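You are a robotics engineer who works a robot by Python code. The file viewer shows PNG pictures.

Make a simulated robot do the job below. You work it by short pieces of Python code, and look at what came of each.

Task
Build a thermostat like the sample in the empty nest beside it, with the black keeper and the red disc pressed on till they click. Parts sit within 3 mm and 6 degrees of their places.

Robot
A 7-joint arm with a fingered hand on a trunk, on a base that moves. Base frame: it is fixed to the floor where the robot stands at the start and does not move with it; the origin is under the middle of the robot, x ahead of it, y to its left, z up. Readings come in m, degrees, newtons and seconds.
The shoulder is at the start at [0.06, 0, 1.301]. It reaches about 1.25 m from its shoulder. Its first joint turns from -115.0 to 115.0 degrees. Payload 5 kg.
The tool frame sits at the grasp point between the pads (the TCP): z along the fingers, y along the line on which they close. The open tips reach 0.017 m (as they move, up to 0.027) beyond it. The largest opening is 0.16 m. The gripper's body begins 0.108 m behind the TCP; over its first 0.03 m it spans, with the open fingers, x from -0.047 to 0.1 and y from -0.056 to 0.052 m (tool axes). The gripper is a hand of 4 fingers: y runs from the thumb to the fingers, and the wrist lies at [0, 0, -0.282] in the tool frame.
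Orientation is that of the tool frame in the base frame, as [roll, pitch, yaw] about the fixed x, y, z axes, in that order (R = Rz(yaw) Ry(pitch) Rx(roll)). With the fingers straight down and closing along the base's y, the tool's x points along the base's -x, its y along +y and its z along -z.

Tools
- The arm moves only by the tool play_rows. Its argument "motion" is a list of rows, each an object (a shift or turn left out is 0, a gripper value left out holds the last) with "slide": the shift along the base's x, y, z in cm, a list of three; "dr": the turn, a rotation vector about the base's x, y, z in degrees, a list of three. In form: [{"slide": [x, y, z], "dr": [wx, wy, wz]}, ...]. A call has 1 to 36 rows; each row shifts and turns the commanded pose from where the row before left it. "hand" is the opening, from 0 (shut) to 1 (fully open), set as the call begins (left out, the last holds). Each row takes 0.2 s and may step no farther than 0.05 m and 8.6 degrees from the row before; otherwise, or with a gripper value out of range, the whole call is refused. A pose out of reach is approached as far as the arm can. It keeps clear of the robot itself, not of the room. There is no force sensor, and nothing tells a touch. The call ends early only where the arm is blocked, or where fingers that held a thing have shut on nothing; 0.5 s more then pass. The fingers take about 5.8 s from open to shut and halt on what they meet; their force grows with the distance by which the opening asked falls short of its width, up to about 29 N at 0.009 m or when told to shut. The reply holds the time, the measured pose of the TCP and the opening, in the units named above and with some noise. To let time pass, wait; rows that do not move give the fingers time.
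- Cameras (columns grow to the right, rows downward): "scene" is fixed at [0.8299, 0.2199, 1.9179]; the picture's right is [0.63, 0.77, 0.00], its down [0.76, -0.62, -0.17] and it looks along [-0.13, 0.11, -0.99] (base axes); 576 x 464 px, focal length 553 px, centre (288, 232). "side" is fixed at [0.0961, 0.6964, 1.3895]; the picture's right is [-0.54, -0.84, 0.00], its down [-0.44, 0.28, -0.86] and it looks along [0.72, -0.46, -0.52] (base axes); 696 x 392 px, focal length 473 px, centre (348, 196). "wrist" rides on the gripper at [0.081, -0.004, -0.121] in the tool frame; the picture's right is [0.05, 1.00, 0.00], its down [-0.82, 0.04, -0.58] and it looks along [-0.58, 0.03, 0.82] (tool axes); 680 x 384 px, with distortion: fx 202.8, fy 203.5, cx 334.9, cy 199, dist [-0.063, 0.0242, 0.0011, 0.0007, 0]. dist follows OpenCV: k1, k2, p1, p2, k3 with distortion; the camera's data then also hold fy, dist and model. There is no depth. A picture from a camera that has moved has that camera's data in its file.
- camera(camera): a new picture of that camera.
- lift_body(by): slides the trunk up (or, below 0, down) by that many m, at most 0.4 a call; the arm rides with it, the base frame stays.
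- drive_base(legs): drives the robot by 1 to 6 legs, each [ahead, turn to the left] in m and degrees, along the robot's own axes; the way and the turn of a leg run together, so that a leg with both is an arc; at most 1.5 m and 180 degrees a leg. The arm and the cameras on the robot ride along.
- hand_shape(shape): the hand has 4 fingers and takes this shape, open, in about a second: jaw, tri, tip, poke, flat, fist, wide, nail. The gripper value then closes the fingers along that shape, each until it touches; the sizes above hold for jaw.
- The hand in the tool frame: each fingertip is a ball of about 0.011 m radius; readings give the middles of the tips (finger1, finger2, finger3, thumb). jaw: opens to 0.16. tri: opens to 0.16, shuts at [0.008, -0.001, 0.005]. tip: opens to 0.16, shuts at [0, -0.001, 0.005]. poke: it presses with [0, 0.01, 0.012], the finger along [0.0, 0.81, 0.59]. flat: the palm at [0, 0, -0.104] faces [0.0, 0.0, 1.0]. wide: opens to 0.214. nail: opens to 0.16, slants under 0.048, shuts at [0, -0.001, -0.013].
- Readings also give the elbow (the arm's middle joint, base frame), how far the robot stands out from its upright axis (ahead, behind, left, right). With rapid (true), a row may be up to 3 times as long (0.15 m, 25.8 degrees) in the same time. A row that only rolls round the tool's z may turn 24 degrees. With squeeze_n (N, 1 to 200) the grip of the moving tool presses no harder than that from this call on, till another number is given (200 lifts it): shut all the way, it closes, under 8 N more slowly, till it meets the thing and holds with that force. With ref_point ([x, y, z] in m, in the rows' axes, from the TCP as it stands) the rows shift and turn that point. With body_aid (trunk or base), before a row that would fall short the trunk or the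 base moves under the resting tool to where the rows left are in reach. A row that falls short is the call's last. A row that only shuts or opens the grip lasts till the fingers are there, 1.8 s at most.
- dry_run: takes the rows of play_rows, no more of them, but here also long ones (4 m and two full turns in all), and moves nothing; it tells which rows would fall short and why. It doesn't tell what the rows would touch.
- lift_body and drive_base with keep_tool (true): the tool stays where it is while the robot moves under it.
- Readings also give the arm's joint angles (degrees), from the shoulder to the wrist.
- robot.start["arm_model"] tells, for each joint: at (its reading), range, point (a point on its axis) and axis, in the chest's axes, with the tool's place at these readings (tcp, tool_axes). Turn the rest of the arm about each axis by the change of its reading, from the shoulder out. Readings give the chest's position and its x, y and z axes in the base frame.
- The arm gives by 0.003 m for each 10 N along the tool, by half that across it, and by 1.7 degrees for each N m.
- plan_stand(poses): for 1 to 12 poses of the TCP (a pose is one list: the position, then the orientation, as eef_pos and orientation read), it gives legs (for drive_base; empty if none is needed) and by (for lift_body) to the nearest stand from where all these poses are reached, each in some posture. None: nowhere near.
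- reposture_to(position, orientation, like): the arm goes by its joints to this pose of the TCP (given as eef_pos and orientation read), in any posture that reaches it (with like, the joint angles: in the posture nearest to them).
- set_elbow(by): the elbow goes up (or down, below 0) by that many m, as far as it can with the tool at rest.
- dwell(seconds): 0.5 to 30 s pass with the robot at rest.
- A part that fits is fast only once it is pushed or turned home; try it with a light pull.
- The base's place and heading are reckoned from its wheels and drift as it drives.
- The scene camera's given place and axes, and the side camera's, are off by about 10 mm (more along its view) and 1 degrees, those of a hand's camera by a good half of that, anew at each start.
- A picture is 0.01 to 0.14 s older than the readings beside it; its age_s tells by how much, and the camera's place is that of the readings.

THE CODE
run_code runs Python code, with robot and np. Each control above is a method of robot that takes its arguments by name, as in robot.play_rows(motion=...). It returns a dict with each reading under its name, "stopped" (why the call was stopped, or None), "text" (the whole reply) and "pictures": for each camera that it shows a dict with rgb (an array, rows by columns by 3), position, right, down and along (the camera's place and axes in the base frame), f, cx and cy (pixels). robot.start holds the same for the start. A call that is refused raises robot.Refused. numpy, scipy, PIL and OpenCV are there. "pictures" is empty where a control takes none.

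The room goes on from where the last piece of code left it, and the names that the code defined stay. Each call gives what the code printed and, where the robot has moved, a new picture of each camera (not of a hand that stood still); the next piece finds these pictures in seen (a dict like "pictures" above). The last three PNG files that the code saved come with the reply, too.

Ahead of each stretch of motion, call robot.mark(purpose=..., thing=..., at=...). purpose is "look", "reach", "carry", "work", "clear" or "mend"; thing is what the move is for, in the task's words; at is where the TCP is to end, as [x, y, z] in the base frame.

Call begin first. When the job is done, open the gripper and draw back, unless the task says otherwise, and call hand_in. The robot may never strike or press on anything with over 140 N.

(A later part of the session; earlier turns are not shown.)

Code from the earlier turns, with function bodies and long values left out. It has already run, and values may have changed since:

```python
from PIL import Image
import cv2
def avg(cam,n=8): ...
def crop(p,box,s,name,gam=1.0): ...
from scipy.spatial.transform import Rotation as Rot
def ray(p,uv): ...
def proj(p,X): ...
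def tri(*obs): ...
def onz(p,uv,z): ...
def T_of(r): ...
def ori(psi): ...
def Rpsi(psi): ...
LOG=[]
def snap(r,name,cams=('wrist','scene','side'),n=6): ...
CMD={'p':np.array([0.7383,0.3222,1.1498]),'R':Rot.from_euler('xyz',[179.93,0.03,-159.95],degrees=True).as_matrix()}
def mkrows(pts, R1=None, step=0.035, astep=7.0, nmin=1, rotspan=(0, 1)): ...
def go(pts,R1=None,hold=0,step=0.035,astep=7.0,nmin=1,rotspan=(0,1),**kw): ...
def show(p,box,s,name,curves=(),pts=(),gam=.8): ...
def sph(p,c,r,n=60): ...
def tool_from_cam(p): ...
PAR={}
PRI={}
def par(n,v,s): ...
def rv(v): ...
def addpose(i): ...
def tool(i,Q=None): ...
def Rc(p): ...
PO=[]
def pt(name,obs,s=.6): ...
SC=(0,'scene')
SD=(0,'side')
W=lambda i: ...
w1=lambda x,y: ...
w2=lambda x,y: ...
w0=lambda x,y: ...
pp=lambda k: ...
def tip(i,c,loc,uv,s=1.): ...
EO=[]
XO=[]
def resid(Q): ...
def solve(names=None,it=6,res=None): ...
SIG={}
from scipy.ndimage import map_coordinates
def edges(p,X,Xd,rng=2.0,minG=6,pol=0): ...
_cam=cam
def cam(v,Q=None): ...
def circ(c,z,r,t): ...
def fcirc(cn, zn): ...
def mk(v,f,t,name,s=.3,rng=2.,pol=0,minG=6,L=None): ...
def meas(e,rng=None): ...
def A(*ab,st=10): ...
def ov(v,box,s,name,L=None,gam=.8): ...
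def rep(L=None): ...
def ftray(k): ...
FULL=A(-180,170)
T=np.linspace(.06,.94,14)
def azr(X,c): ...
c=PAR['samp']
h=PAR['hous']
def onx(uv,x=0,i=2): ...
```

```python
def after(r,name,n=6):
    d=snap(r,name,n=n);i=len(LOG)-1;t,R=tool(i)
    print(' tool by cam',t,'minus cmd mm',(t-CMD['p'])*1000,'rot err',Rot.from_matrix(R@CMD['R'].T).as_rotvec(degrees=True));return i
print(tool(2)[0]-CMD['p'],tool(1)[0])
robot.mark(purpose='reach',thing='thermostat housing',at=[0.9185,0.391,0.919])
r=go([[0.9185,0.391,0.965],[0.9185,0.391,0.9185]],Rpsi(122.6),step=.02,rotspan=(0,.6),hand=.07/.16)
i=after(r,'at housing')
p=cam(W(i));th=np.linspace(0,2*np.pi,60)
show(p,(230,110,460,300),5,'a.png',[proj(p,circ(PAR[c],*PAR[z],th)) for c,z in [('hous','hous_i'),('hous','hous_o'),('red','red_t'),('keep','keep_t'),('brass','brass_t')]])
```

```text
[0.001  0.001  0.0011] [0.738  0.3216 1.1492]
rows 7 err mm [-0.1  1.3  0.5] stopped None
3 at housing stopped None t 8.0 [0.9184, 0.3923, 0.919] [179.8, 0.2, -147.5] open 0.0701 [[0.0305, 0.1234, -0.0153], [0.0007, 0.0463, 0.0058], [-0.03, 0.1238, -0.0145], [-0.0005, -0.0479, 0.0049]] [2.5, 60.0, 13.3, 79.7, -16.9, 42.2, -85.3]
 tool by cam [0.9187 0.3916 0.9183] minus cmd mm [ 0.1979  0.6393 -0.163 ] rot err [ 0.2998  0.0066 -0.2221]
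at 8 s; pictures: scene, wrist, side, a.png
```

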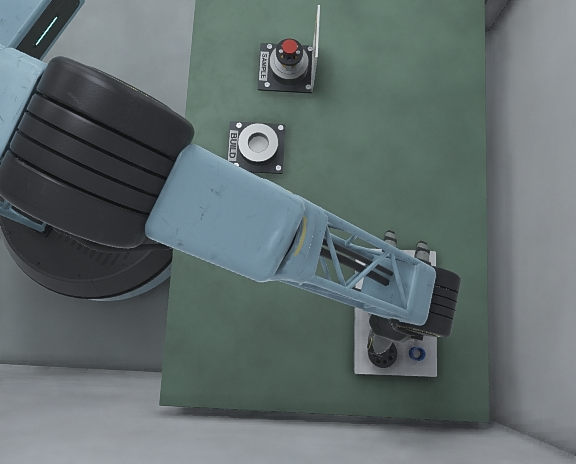

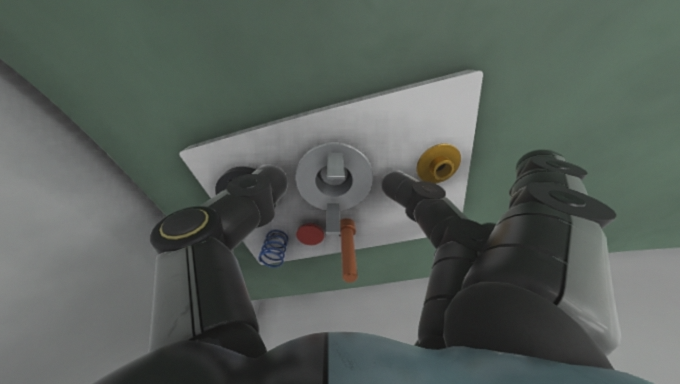

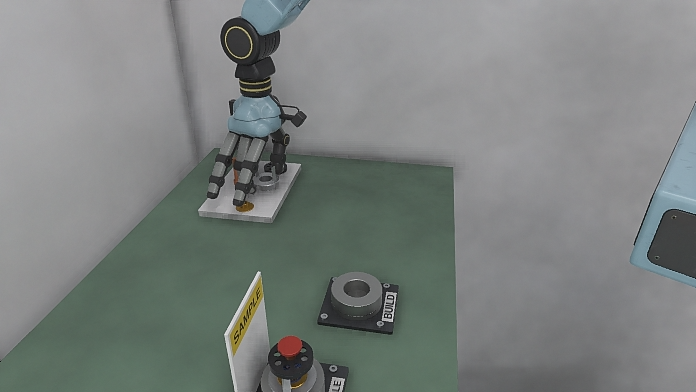

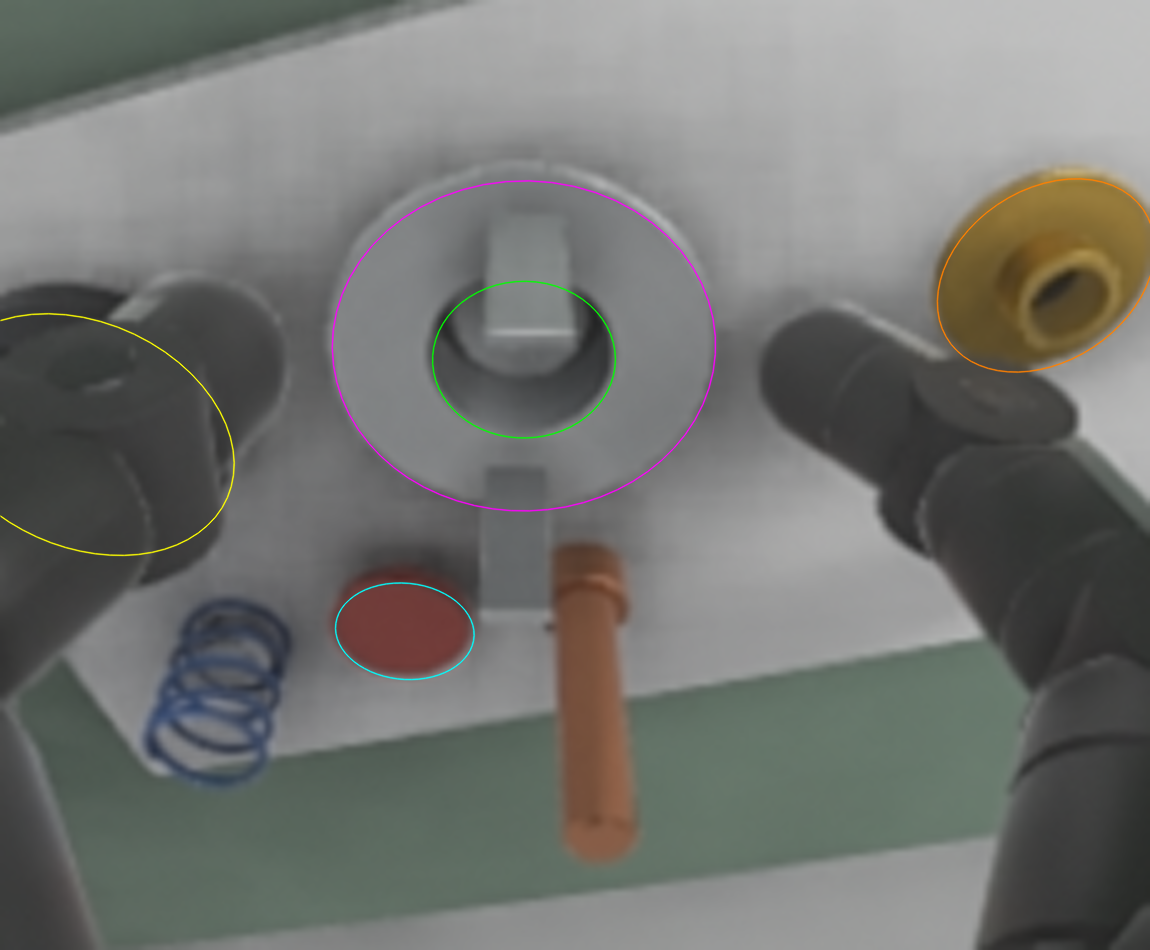

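```python
addpose(3);v=W(3)
mk(v,fcirc('hous','hous_i'),A(-130,130,st=13),'hous_i',s=.4)
mk(v,fcirc('hous','hous_o'),A(-90,-20,20,90),'hous_o',s=.4,minG=4)
mk(v,fcirc('red','red_t'),A(-90,90,st=15),'red',s=.4)
mk(v,fcirc('brass','brass_t'),A(-85,-45,0,85),'brass_t',s=.4);mk(v,fcirc('brass','brass_b'),A(95,265,st=15),'brass_b',s=.4)
mk(v,ftray(0),T*.9,'tray0');mk(v,ftray(1),np.r_[.25,.29,.33,.37,.41,.45,.49,.66,.7,.74,.78,.82],'tray1');mk(v,ftray(2),T*.25,'tray2')
def ftip(i,pn,rn):
    def f(Q,p,t):
        tt,R=tool(i,Q);return sph(p,tt+R@Q[pn],Q['rtip'][rn],np.radians(t))
    return f
par('rtip',[.011,.013],.0004)
par('f3',[0,.046,.006],[.0001,.0003,.0002]);par('t3',[0,-.048,.0042],[.0001,.0003,.0002])
mk(v,ftip(3,'f3',0),A(130,260),'ftip',s=.6);mk(v,ftip(3,'t3',1),A(-60,30),'ttip',s=.6)
def refit(k=2):
    for it in range(k):
        solve(it=2)
        for e in EO: meas(e,1.5)
    print('rms',solve(it=2))
refit();rep([e for e in EO if e['v']==v])
for n in ['mount','rtip','f3','t3','w1','w2','w3','nest','nest_o','hous','hous_i','hous_o','tray','red','red_t','brass','brass_t','keep','keep_t']: print(n,PAR[n],SIG[n])
t,R=tool(3);print('housing in tool',R.T@(np.r_[PAR['hous'],PAR['hous_i'][0]]-t)*1000)
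ov(v,(230,110,490,300),5,'a.png');
```

```text
rms 0.6533156819816526
(3, 'wrist') hous_i 21 / 21 med 0.04 rms 0.14
(3, 'wrist') hous_o 16 / 16 med 0.03 rms 0.16
(3, 'wrist') red 13 / 13 med -0.02 rms 0.13
(3, 'wrist') brass_t 14 / 14 med 0.13 rms 0.52
(3, 'wrist') brass_b 12 / 12 med 0.09 rms 0.49
(3, 'wrist') tray0 13 / 14 med 0.04 rms 0.15
(3, 'wrist') tray1 12 / 12 med -0.02 rms 0.17
(3, 'wrist') tray2 12 / 14 med -0.03 rms 0.10
(3, 'wrist') ftip 14 / 14 med 0.04 rms 0.30
(3, 'wrist') ttip 10 / 10 med 0.09 rms 0.21
mount [-0.0015 -0.0002 -0.0026 -0.1604 -0.79    0.531 ] [0.0004 0.0003 0.0006 0.062  0.0589 0.0994]
rtip [0.0105 0.0124] [0.0002 0.0003]
f3 [0.     0.0461 0.0061] [0.0001 0.0003 0.0002]
t3 [-0.     -0.0482  0.0041] [0.0001 0.0003 0.0002]
w1 [ 0.0002  0.0001  0.0002  0.0029 -0.036   0.0197] [0.0002 0.0002 0.0002 0.0289 0.0278 0.0276]
w2 [-0.0003 -0.0004 -0.0003 -0.0158  0.0277 -0.0232] [0.0001 0.0002 0.0002 0.0285 0.028  0.0276]
w3 [0.0001 0.0003 0.0001 0.0116 0.0076 0.0006] [0.0002 0.0002 0.0002 0.0289 0.0278 0.0282]
nest [0.5313 0.4098] [0.0006 0.0007]
nest_o [0.9116 0.038 ] [0.0008 0.0001]
hous [0.9185 0.3908] [0.0004 0.0004]
hous_i [0.9111 0.0138] [0.0007 0.0001]
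hous_o [0.9111 0.0286] [0.0007 0.0001]
tray [ 0.9412  0.4113  0.8907 48.9252  0.149   0.2312] [0.0005 0.0004 0.0006 0.1144 0.0002 0.0004]
red [0.9892 0.4108] [0.0005 0.0004]
red_t [0.9001 0.0138] [0.0007 0.0001]
brass [0.8657 0.4593] [0.0004 0.0004]
brass_t [0.8925 0.0176] [0.0007 0.0001]
keep [0.982  0.3411] [0.0005 0.0004]
keep_t [0.8985 0.026 ] [0.0007 0.0001]
housing in tool [ 0.918  -0.8672  7.415 ]
at 8 s; pictures: a.png
```

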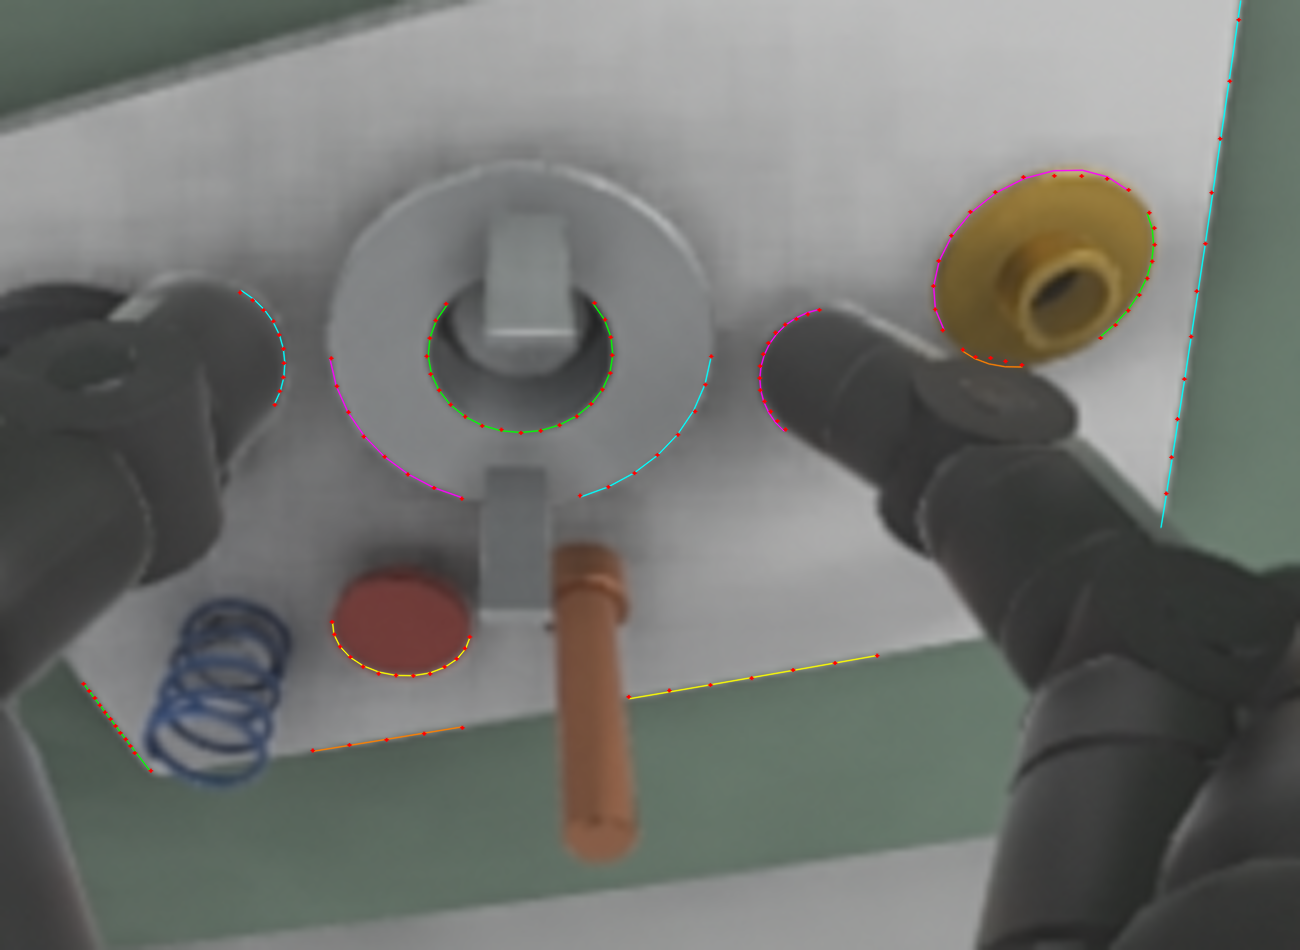

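```python
r=robot.play_rows(motion=[{'slide':[0,0,0]}],hand=0,squeeze_n=10)
i=after(r,'housing gripped')
p=cam(W(i))
show(p,(230,110,460,300),5,'a.png',[proj(p,circ(PAR[c],*PAR[z],th)) for c,z in [('hous','hous_i'),('hous','hous_o'),('red','red_t'),('brass','brass_t')]]);
```

```text
4 housing gripped stopped None t 9.8 [0.9188, 0.3925, 0.9188] [179.8, 0.2, -147.5] open 0.0525 [[0.0301, 0.1076, -0.0016], [0.0007, 0.0355, 0.006], [-0.0302, 0.1077, -0.0019], [-0.0009, -0.0387, 0.0045]] [2.4, 60.0, 13.3, 79.7, -16.9, 42.2, -85.3]
 tool by cam [0.9192 0.3919 0.9182] minus cmd mm [ 0.6641  0.9348 -0.3282] rot err [ 0.2915 -0.0293 -0.2108]
at 10 s; pictures: scene, wrist, side, a.png
```

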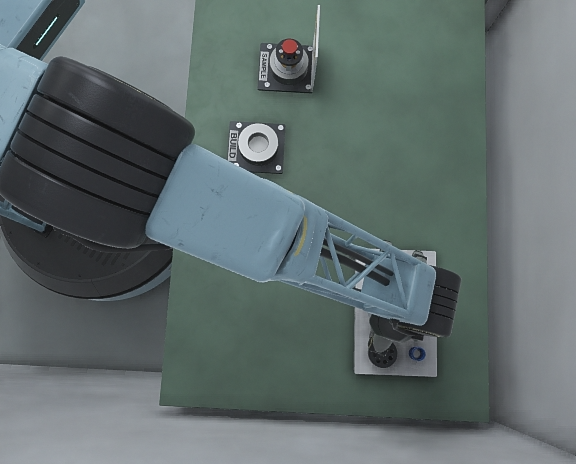

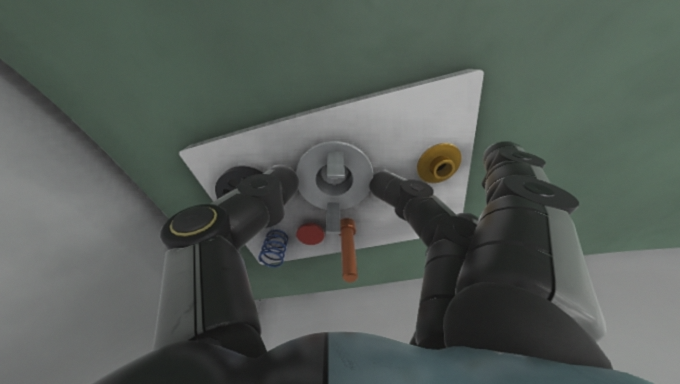

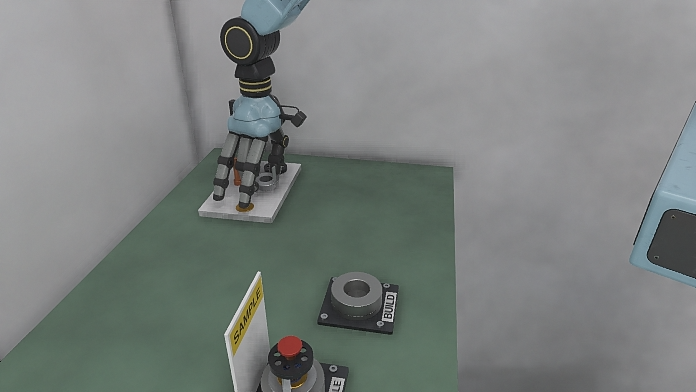

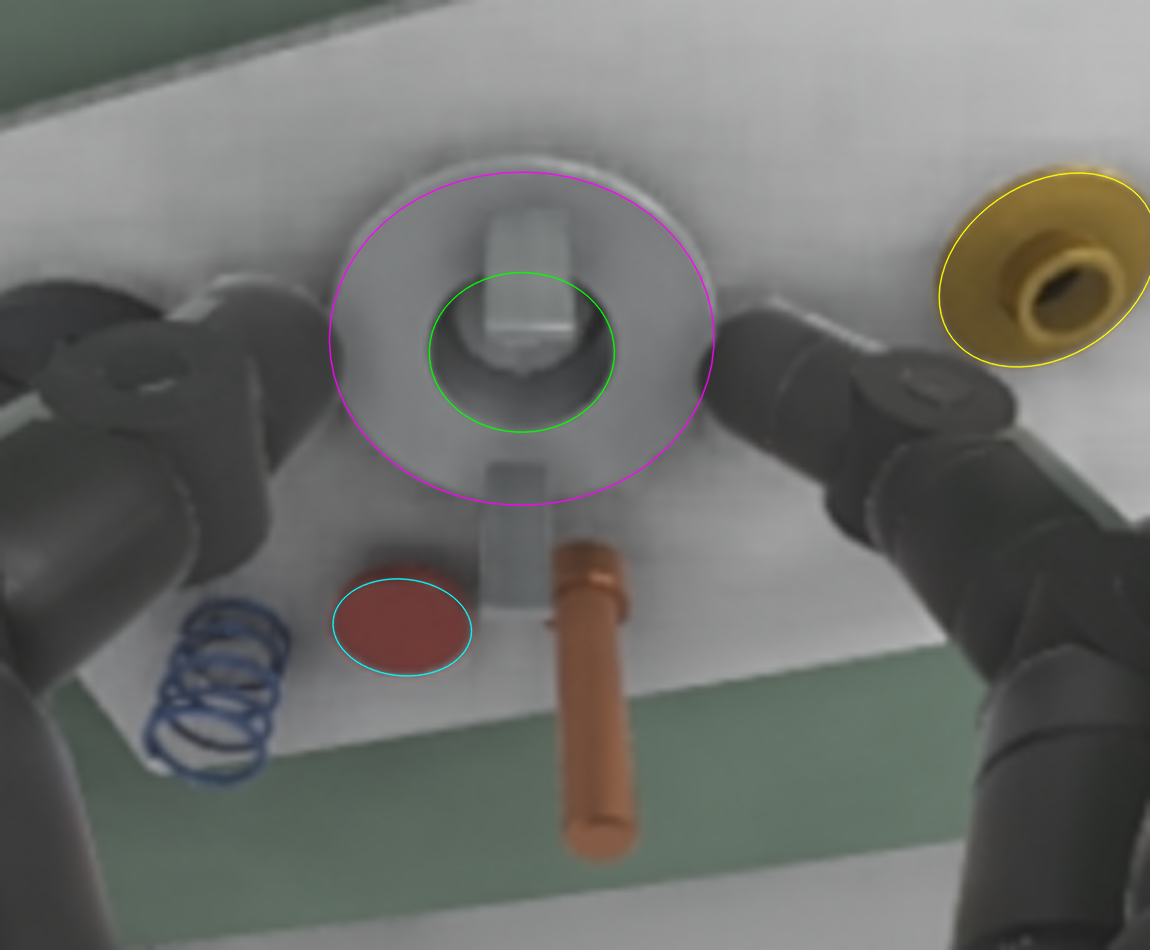

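```python
robot.mark(purpose='carry',thing='thermostat housing',at=[0.5313,0.4098,0.928])
r=go([[0.9185,0.391,0.95],[0.905,0.391,0.975]],step=.02)
i=after(r,'housing lifted')
def inhand(i,j,X):
    t,R=tool(j);t2,R2=tool(i);return (X-t)@R@R2.T+t2
p=cam(W(i))
show(p,(230,110,460,300),5,'a.png',[proj(p,inhand(i,4,circ(PAR[c],*PAR[z],th))) for c,z in [('hous','hous_i'),('hous','hous_o')]]);
show(cam((i,'side')),(200,90,330,220),8,'b.png');
```

```text
rows 4 err mm [ 3.9  1.  -7.6] stopped stopped in row 4: the held thing left the tool; the commanded pose is now the measured one
time: 11.1
eef_pos: [0.9089, 0.392, 0.9674]
orientation: [180.0, -0.1, -147.6]
opening: 0.0216
shape: tip
fingertips: [[0.0298, 0.124, -0.0146], [-0.0001, 0.0191, 0.0058], [-0.0297, 0.1235, -0.015], [-0.0002, -0.0253, 0.0037]]
joint angles: [2.7, 55.4, 14.1, 82.3, -16.5, 44.5, -85.0]
elbow: [0.6225, 0.1881, 1.5491]
joints allow a turn about the tool's z of: [310.0, -110.0]
trunk travel left (down, up): [-0.656, 0.334]
robot x, y, heading: [0.1573, 0.0239, 20.3]
stands out: [0.899, 0.31, 0.35, 0.35]
chest position: [0.1561, 0.0284, 1.3011]
chest axes: [[0.9393, 0.343, -0.0001], [-0.343, 0.9393, -0.0003], [0.0, 0.0003, 1.0]]
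stopped in row 4: the held thing left the tool; the commanded pose is now the measured one
5 housing lifted stopped stopped in row 4: the held thing left the tool; the commanded pose is now the measured one t 11.1 [0.9089, 0.392, 0.9674] [180.0, -0.1, -147.6] open 0.0216 [[0.0298, 0.124, -0.0146], [-0.0001, 0.0191, 0.0058], [-0.0297, 0.1235, -0.015], [-0.0002, -0.0253, 0.0037]] [2.7, 55.4, 14.1, 82.3, -16.5, 44.5, -85.0]
 tool by cam [0.909  0.3938 0.9661] minus cmd mm [ 4.0419  2.8233 -8.852 ] rot err [ 0.129   0.136  -0.2432]
at 12 s; pictures: scene, wrist, side, a.png, b.png
```

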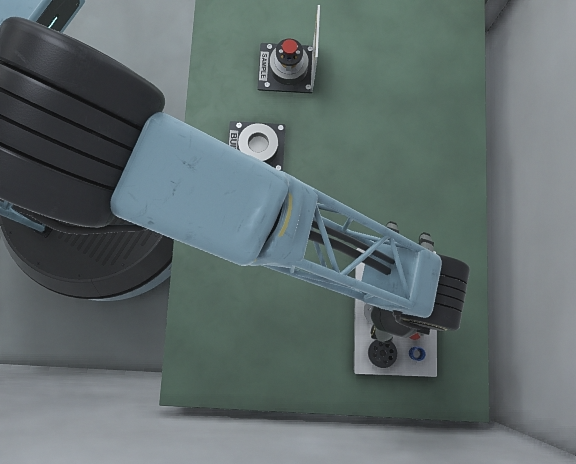

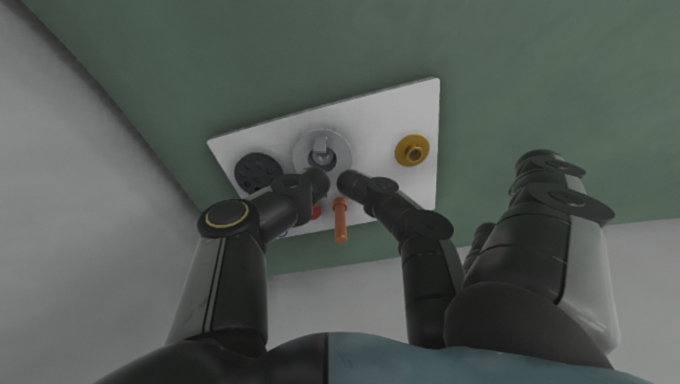

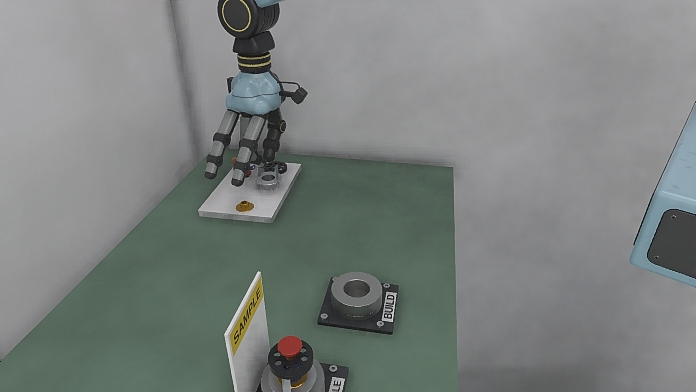

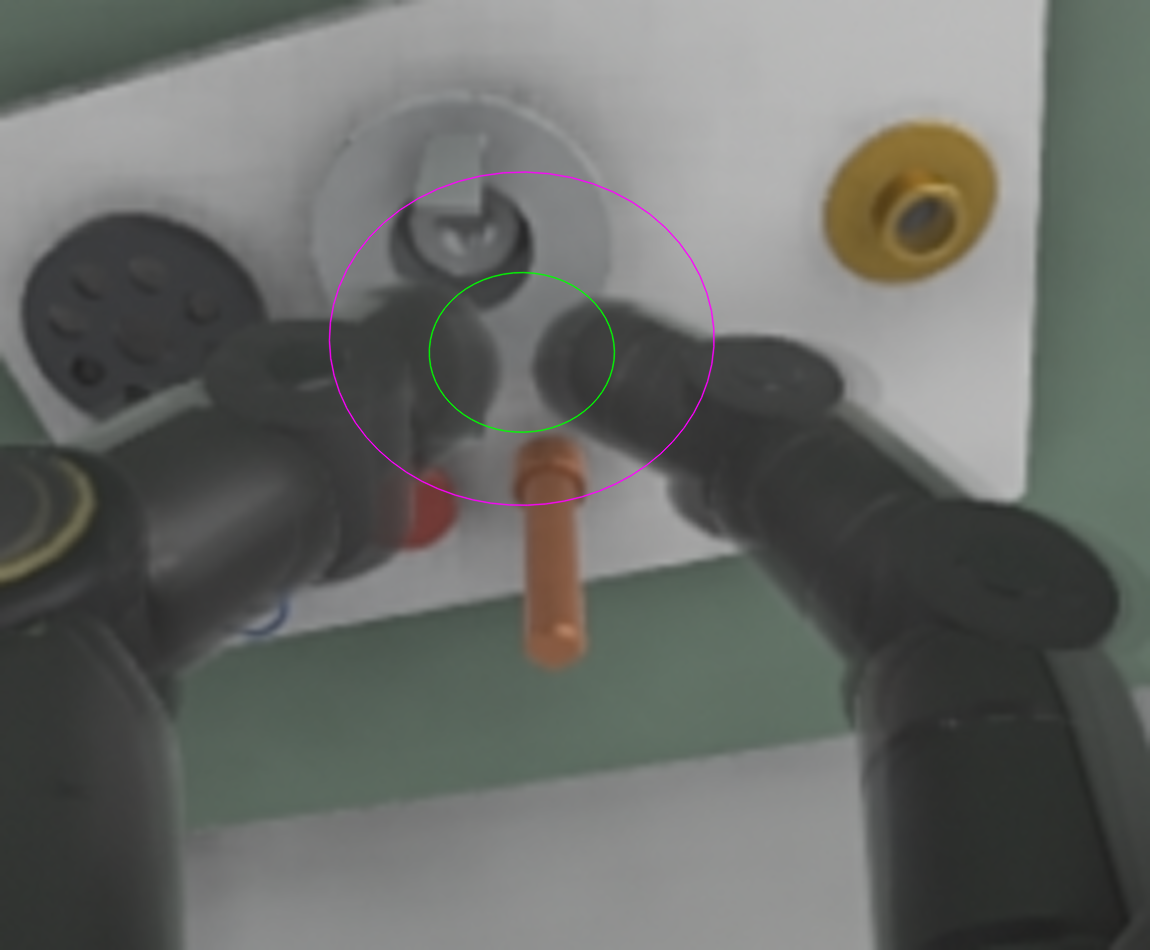

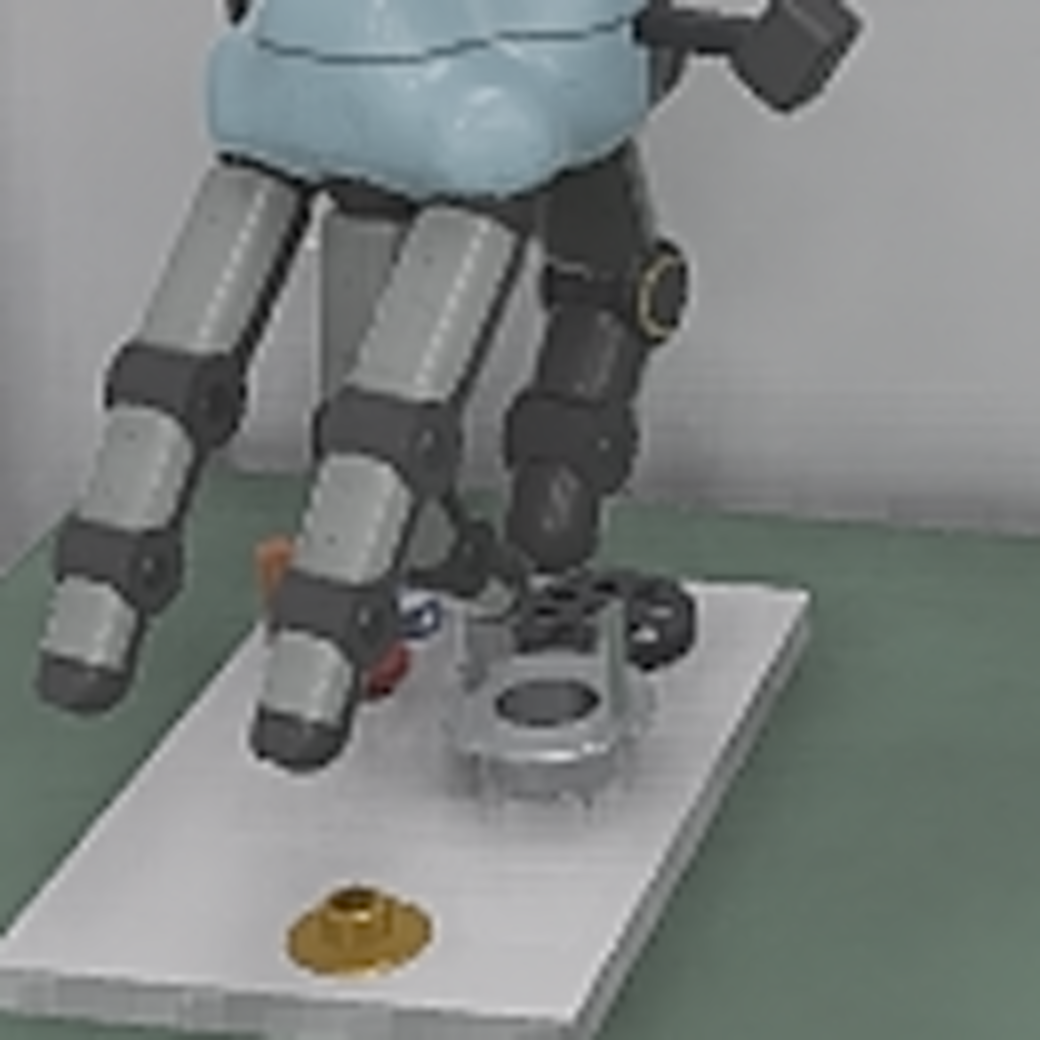

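```python
i=after(r,'after slip, at rest')
def tipsov(i,c,box,s,name,extra=(),gam=.6,ft=None):
    t,R=tool(i);p=cam((i,c));ft=np.array(LOG[i]['r']['fingertips'] if ft is None else ft)@R.T+t
    return show(p,box,s,name,[proj(p,sph(p,x,rr)) for x,rr in zip(ft,[.0105,.0105,.0105,.0125])]+[proj(p,e) for e in extra],gam=gam)
a=tipsov(4,'side',(205,140,305,220),8,'a.png',[circ(PAR['hous'],*PAR['hous_o'],th)])
b=show(cam((4,'side')),(205,140,305,220),8,'a.png',gam=.6)
Image.fromarray(np.vstack([a,b])).save('a.png')
tipsov(4,'wrist',(250,130,420,230),8,'b.png')
tipsov(1,'wrist',(160,130,570,230),3,'c.png');
```

```text
6 after slip, at rest stopped stopped in row 4: the held thing left the tool; the commanded pose is now the measured one t 11.1 [0.9089, 0.392, 0.9674] [180.0, -0.1, -147.6] open 0.0216 [[0.0298, 0.124, -0.0146], [-0.0001, 0.0191, 0.0058], [-0.0297, 0.1235, -0.015], [-0.0002, -0.0253, 0.0037]] [2.7, 55.4, 14.1, 82.3, -16.5, 44.5, -85.0]
 tool by cam [0.909  0.3939 0.9661] minus cmd mm [ 4.0416  2.855  -8.8528] rot err [ 0.1276  0.1357 -0.242 ]
at 12 s; pictures: a.png, b.png, c.png
```

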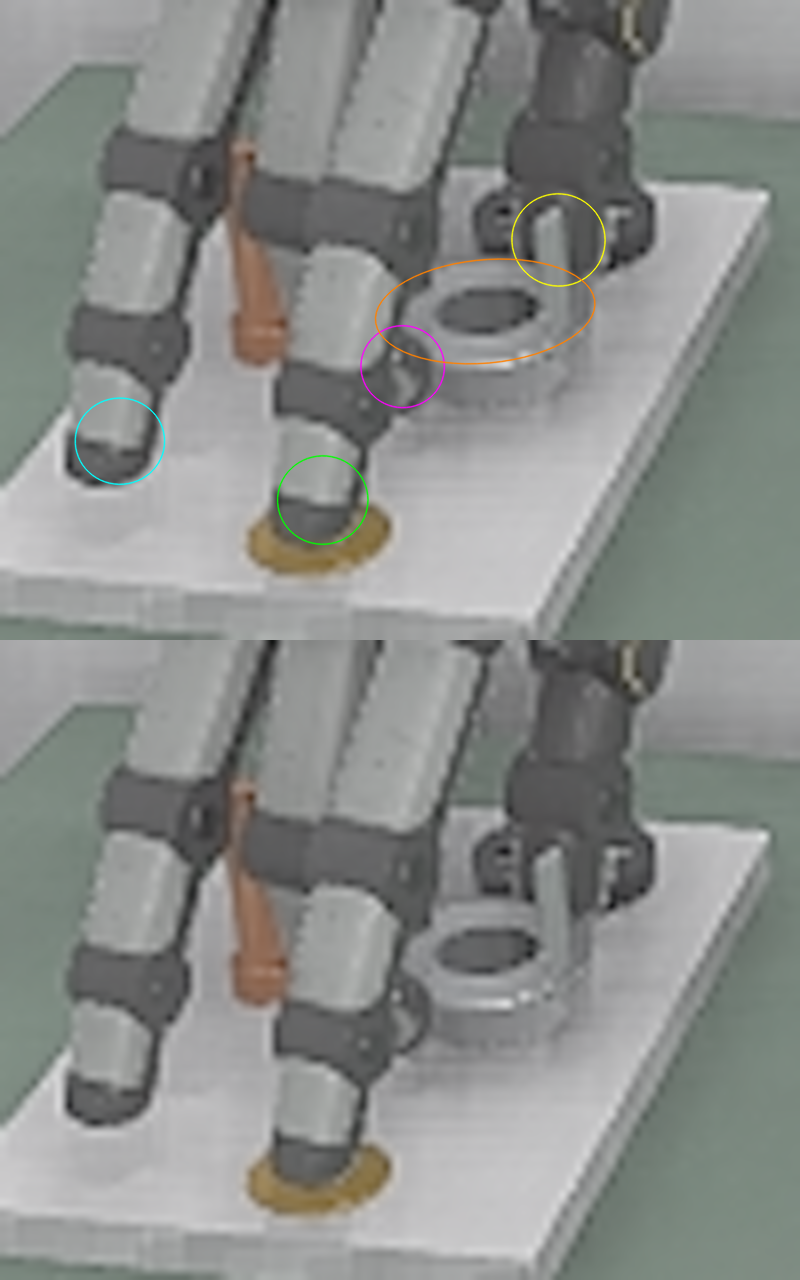

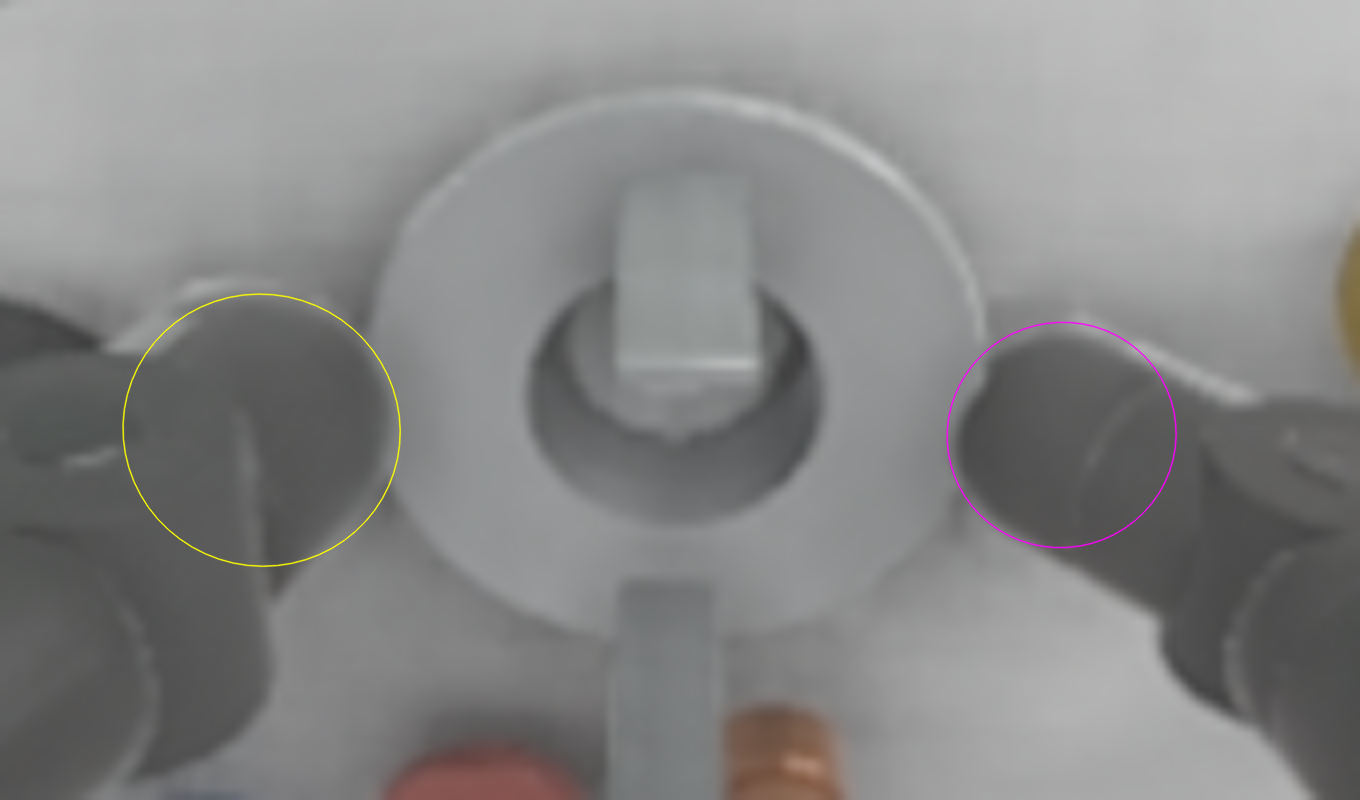

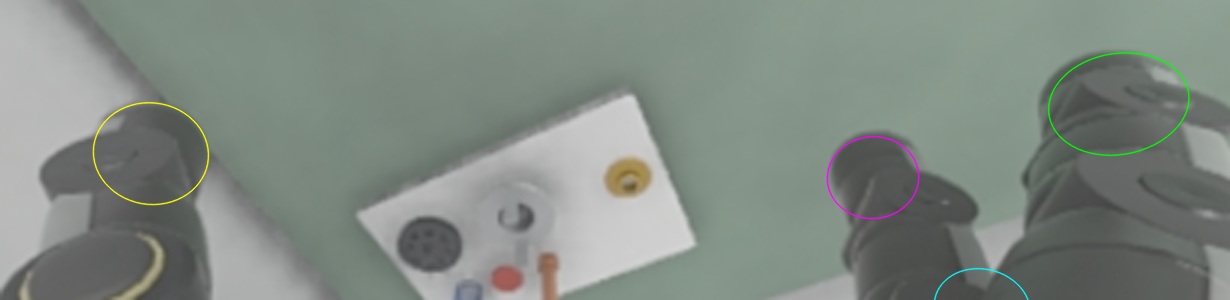

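```python
addpose(4);addpose(6)
par('hous2',PAR['hous']+[-.001,-.004],1)
for j in (4,6):
    v=W(j)
    mk(v,fcirc('brass','brass_t'),A(-85,85),'brass_t',s=.4);mk(v,fcirc('brass','brass_b'),A(95,265,st=15),'brass_b',s=.5)
    mk(v,ftray(0),T*.85,'tray0');mk(v,ftray(2),T*.25,'tray2')
mk(W(4),fcirc('red','red_t'),A(-90,90,st=15),'red',s=.4);mk(W(4),ftray(1),np.r_[.29,.33,.37,.41,.45,.49,.66,.7,.74,.78,.82],'tray1')
mk(W(6),fcirc('keep','keep_b'),A(130,265),'keep_b')
X=onz(cam(W(6)),(230+461/5,110+243/5),PAR['hous_i'][0]);PAR['hous2'][:]=X[:2]
mk(W(6),fcirc('hous2','hous_i'),A(-130,-70,-10,130),'h2_i',s=.4);mk((6,'side'),fcirc('hous2','hous_i'),A(-180,170,st=20),'h2_i',s=.4)
PO[:]=[x for x in PO if x[4]!='tip']
par('rside',[.0105,.0125],.001)
def stip(i,k,loc,a0,c='side',half=95):
    n='tp%d_%d'%(i,k)
    if n not in PAR: par(n,loc,[.0001,.0004,.0003])
    def f(Q,p,t):
        tt,R=tool(i,Q);return sph(p,tt+R@Q[n],Q['rside' if c!='wrist' else 'rtip'][1 if k==3 else 0],np.radians(t))
    return mk((i,c),f,A(a0-half,a0+half,st=half/5),n,s=.6)
for k,x in enumerate([.03,0,-.03]): stip(0,k,[x,.0905,.0063],105,half=75)
stip(0,3,[0,-.0925,.004],88)
for j,y,z in [(1,.122,-.0117),(2,.1254,-.0148),(3,.1236,-.0149),(4,.1076,-.0018)]:
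    stip(j,0,[.03,y,z],110 if j<4 else 103);stip(j,2,[-.03,y,z],112 if j<4 else 103)
stip(1,3,[0,-.0925,.004],85);stip(2,3,[0,-.0507,.004],90)
stip(1,1,[0,.0905,.006],200,'wrist',40);stip(2,1,[0,.0485,.006],195,'wrist',60);stip(2,3,[0,-.0507,.004],-55,'wrist',15)
stip(1,0,[.03,.122,-.0117],205,'wrist',25)
refit();rep([e for e in EO if e['name'][:2] in('tp','h2')])
for n in ['mount','side','rtip','rside','w1','w2','w3','w4','w6','nest','nest_o','hous','hous2','hous_i','hous_o','tray']: print(n,PAR[n],SIG[n])
t,R=tool(4);print('housing in tool',R.T@(np.r_[PAR['hous'],PAR['hous_i'][0]]-t)*1000,R.T@(np.r_[PAR['hous2'],PAR['hous_i'][0]]-t)*1000)
ims=[ov((j,'side'),b,5,'a.png') for j,b in [(0,(410,25,540,115)),(1,(250,30,380,120)),(2,(190,80,320,170)),(3,(190,130,320,220))]]
Image.fromarray(np.vstack([np.hstack(ims[:2]),np.hstack(ims[2:])])).save('a.png')
ov(W(6),(200,70,450,260),5,'b.png');
```

```text
rms 0.6793650066521219
(6, 'wrist') h2_i 20 / 22 med -0.02 rms 0.34
(6, 'side') h2_i 18 / 18 med -0.05 rms 0.09
(0, 'side') tp0_0 11 / 11 med 0.03 rms 0.36
(0, 'side') tp0_1 11 / 11 med -0.22 rms 0.50
(0, 'side') tp0_2 11 / 11 med -0.06 rms 0.45
(0, 'side') tp0_3 11 / 11 med -0.06 rms 0.25
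(1, 'side') tp1_0 11 / 11 med -0.25 rms 0.48
(1, 'side') tp1_2 11 / 11 med 0.26 rms 0.54
(2, 'side') tp2_0 11 / 11 med 0.21 rms 0.44
(2, 'side') tp2_2 11 / 11 med 0.26 rms 0.48
(3, 'side') tp3_0 11 / 11 med 0.03 rms 0.37
(3, 'side') tp3_2 11 / 11 med 0.04 rms 0.41
(4, 'side') tp4_0 10 / 11 med 0.01 rms 0.52
(4, 'side') tp4_2 11 / 11 med 0.05 rms 0.59
(1, 'side') tp1_3 11 / 11 med 0.09 rms 0.32
(2, 'side') tp2_3 11 / 11 med -0.00 rms 0.50
(1, 'wrist') tp1_1 11 / 11 med -0.25 rms 0.34
(2, 'wrist') tp2_1 11 / 11 med -0.11 rms 0.24
(2, 'wrist') tp2_3 11 / 11 med -0.07 rms 0.65
(1, 'wrist') tp1_0 none
mount [-0.001  -0.0008 -0.0036 -0.1255 -0.7398  0.3962] [0.0003 0.0003 0.0004 0.0501 0.0514 0.0748]
side [-0.013   0.0018  0.0043 -0.2074 -0.1499  1.2898] [0.0012 0.0011 0.001  0.0629 0.0683 0.0749]
rtip [0.0108 0.0121] [0.0002 0.0002]
rside [0.0107 0.0126] [0.0002 0.0002]
w1 [ 0.0003  0.0001  0.0002  0.0082 -0.0535  0.0148] [0.0002 0.0002 0.0002 0.0278 0.0271 0.0268]
w2 [-0.0003 -0.0002 -0.0002  0.0082  0.0317 -0.0316] [0.0001 0.0001 0.0001 0.0279 0.0274 0.0269]
w3 [-0.0001  0.0006  0.0002  0.0174  0.0164 -0.0038] [0.0001 0.0001 0.0001 0.0286 0.0271 0.0275]
w4 [-0.      0.0006  0.0001  0.012   0.013  -0.0082] [0.0001 0.0001 0.0001 0.0289 0.0277 0.0277]
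w6 [ 0.0001 -0.0011 -0.0003 -0.0484 -0.0148  0.0215] [0.0001 0.0001 0.0002 0.0291 0.0293 0.0278]
nest [0.5312 0.4083] [0.0004 0.0005]
nest_o [0.9133 0.0379] [0.0005 0.0001]
hous [0.918  0.3902] [0.0003 0.0003]
hous2 [0.9186 0.384 ] [0.0004 0.0003]
hous_i [0.9122 0.0138] [0.0005 0.0001]
hous_o [0.9123 0.0286] [0.0005 0.0001]
tray [ 0.9407  0.4108  0.8916 49.0472  0.149   0.2312] [0.0004 0.0003 0.0004 0.0872 0.0002 0.0003]
housing in tool [ 2.133  -1.353   6.0667] [ 5.0328 -6.8704  6.034 ]
at 12 s; pictures: a.png, b.png
```

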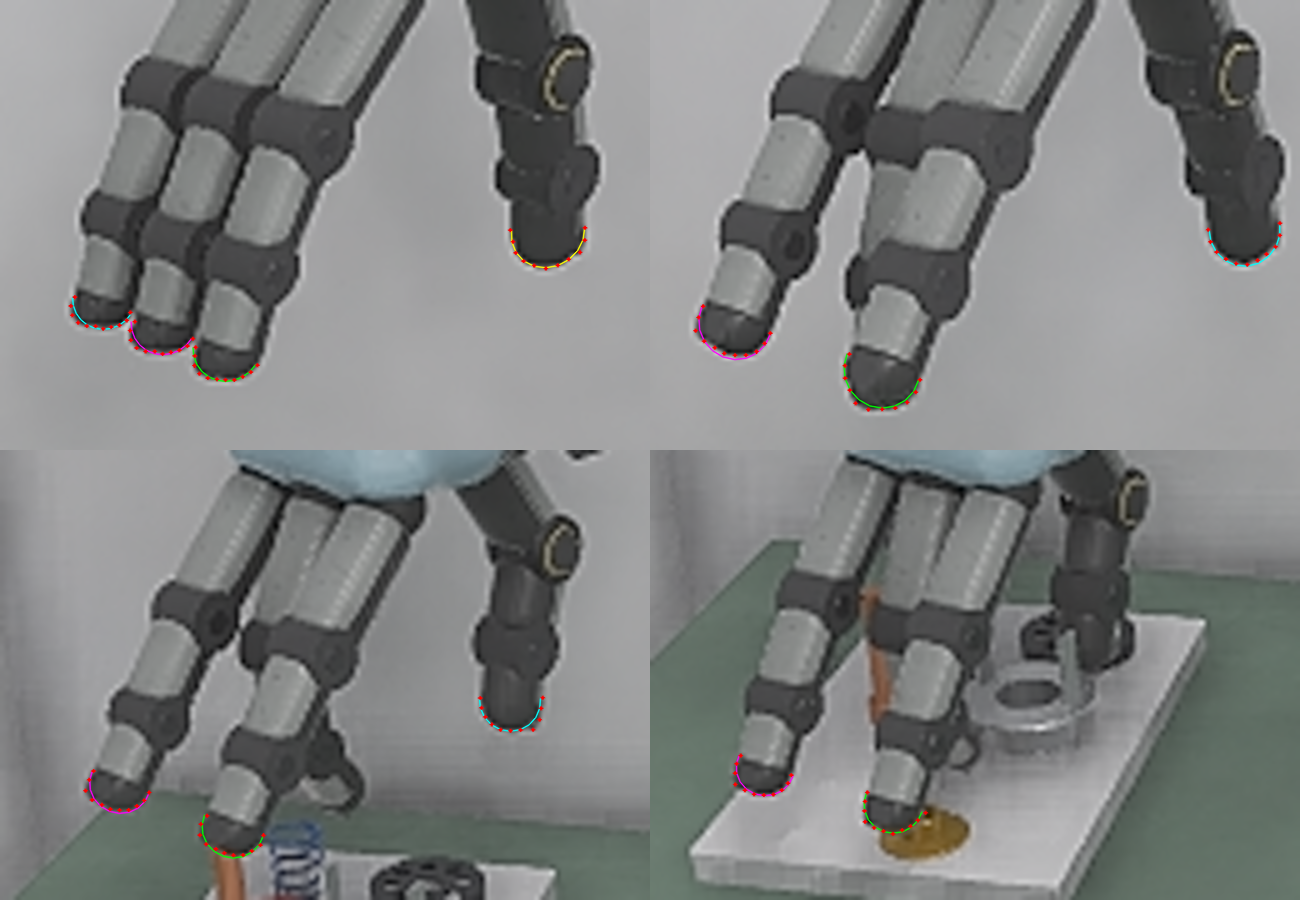

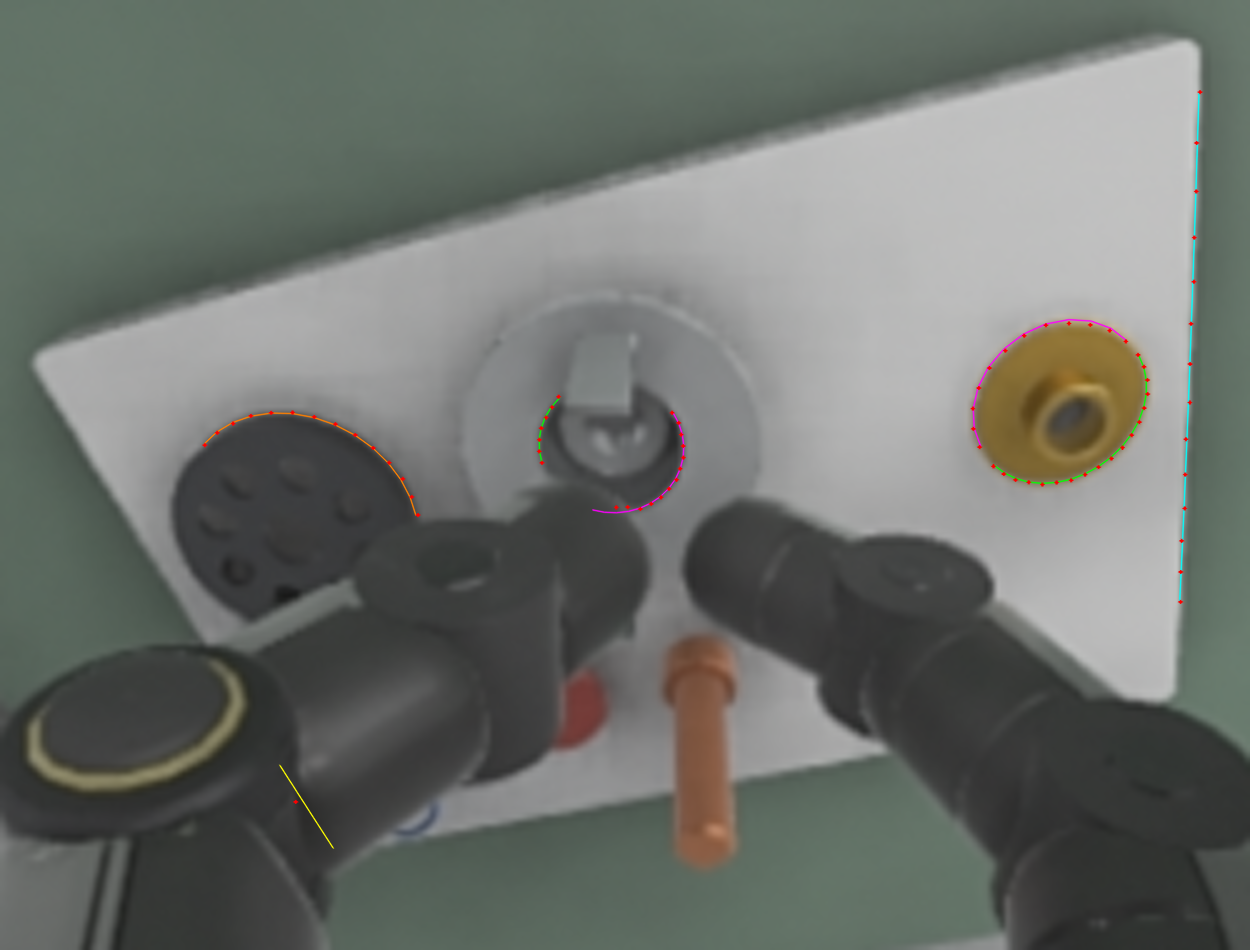

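```python
def addpose(i): par('w%d'%i,[0]*6,[.0008]*3+[.08]*3)
for j in (1,2,3,4,6):
    PRI['w%d'%j]=(np.zeros(6),np.array([.0008]*3+[.08]*3))
EO[:]=[e for e in EO if not(e['v']==W(6) and e['name']=='tray2') and not (e['v']==W(1) and e['name']=='tp1_0')]
refit(1)
for n in ['mount','side','rtip','rside','w1','w2','w3','w4','w6','nest','nest_o','hous','hous2','hous_i','hous_o','tray','keep_t','keep_b','red_t']: print(n,PAR[n],SIG[n])
t,R=tool(4);print('housing in tool',R.T@(np.r_[PAR['hous'],PAR['hous_i'][0]]-t)*1000)
def posts(c,az,z0,h=.0315,ri=.0205,ro=.0235,w=.005):
    out=[]
    for s in (0,180):
        a=np.radians(az+s);e=np.array([np.cos(a),np.sin(a),0]);n=np.array([-e[1],e[0],0]);C=np.r_[c[:2],z0];Z=np.array([0,0,h])
        out.append(np.array([C+e*ro+n*w,C+e*ro+n*w+Z,C+e*ro-n*w+Z,C+e*ro-n*w,C+e*ro+n*w,C+e*ri+n*w,C+e*ri+n*w+Z,C+e*ri-n*w+Z,C+e*ri-n*w,C+e*ri+n*w]))
    return out
zf=PAR['hous_i'][0]
print(azr(onz(cam(W(6)),(200+597/5,70+410/5),zf+.0315),PAR['hous2']),azr(onz(cam(W(6)),(200+608/5,70+335/5),zf),PAR['hous2']))
p=cam(W(3));show(p,(290,135,380,245),8,'a.png',[proj(p,x) for x in posts(PAR['hous'],32.6,zf)])
p=cam(W(6));show(p,(285,120,365,205),10,'b.png',[proj(p,x) for x in posts(PAR['hous2'],31,zf)])
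p=cam((6,'side'));show(p,(240,150,295,200),16,'c.png',[proj(p,x) for x in posts(PAR['hous2'],31,zf)]);
```

```text
rms 0.6450251650548682
mount [-0.0016 -0.0006 -0.0033 -0.1568 -0.6289  0.3896] [0.0003 0.0004 0.0004 0.0642 0.0837 0.1091]
side [-0.0101  0.0019  0.0037 -0.2657 -0.1029  1.2525] [0.002  0.0015 0.0013 0.0736 0.08   0.1106]
rtip [0.0108 0.0123] [0.0002 0.0002]
rside [0.0106 0.0126] [0.0002 0.0002]
w1 [ 0.0012  0.0004  0.0001 -0.0059 -0.0676  0.0366] [0.0005 0.0005 0.0004 0.0599 0.0599 0.0543]
w2 [-0.0004 -0.0002 -0.0001  0.0653  0.0677 -0.0879] [0.0004 0.0004 0.0004 0.0644 0.0623 0.0542]
w3 [-0.0003  0.0007  0.0007  0.0398  0.0224 -0.0065] [0.0004 0.0004 0.0004 0.0654 0.0573 0.0571]
w4 [-0.0003  0.0007  0.0006 -0.0048  0.0033 -0.0305] [0.0004 0.0004 0.0004 0.0694 0.0632 0.0605]
w6 [-0.0002 -0.0016  0.0006 -0.053  -0.0279  0.0639] [0.0004 0.0004 0.0004 0.0743 0.0775 0.0586]
nest [0.5322 0.4084] [0.0007 0.0007]
nest_o [0.9141 0.0378] [0.0006 0.0001]
hous [0.9175 0.3904] [0.0005 0.0004]
hous2 [0.9182 0.3839] [0.0006 0.0005]
hous_i [0.9129 0.0137] [0.0006 0.0001]
hous_o [0.9129 0.0285] [0.0006 0.0001]
tray [ 0.9397  0.4107  0.8923 49.0274  0.149   0.23  ] [0.0006 0.0005 0.0006 0.1216 0.0002 0.0005]
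keep_t [0.9003 0.0259] [0.0007 0.0001]
keep_b [0.8923 0.0258] [0.0007 0.0001]
red_t [0.9018 0.0137] [0.0007 0.0001]
housing in tool [ 2.3206 -1.1819  5.8607]
(np.float64(-145.0), np.float64(21.0)) (np.float64(-145.3), np.float64(22.0))
at 12 s; pictures: a.png, b.png, c.png
```

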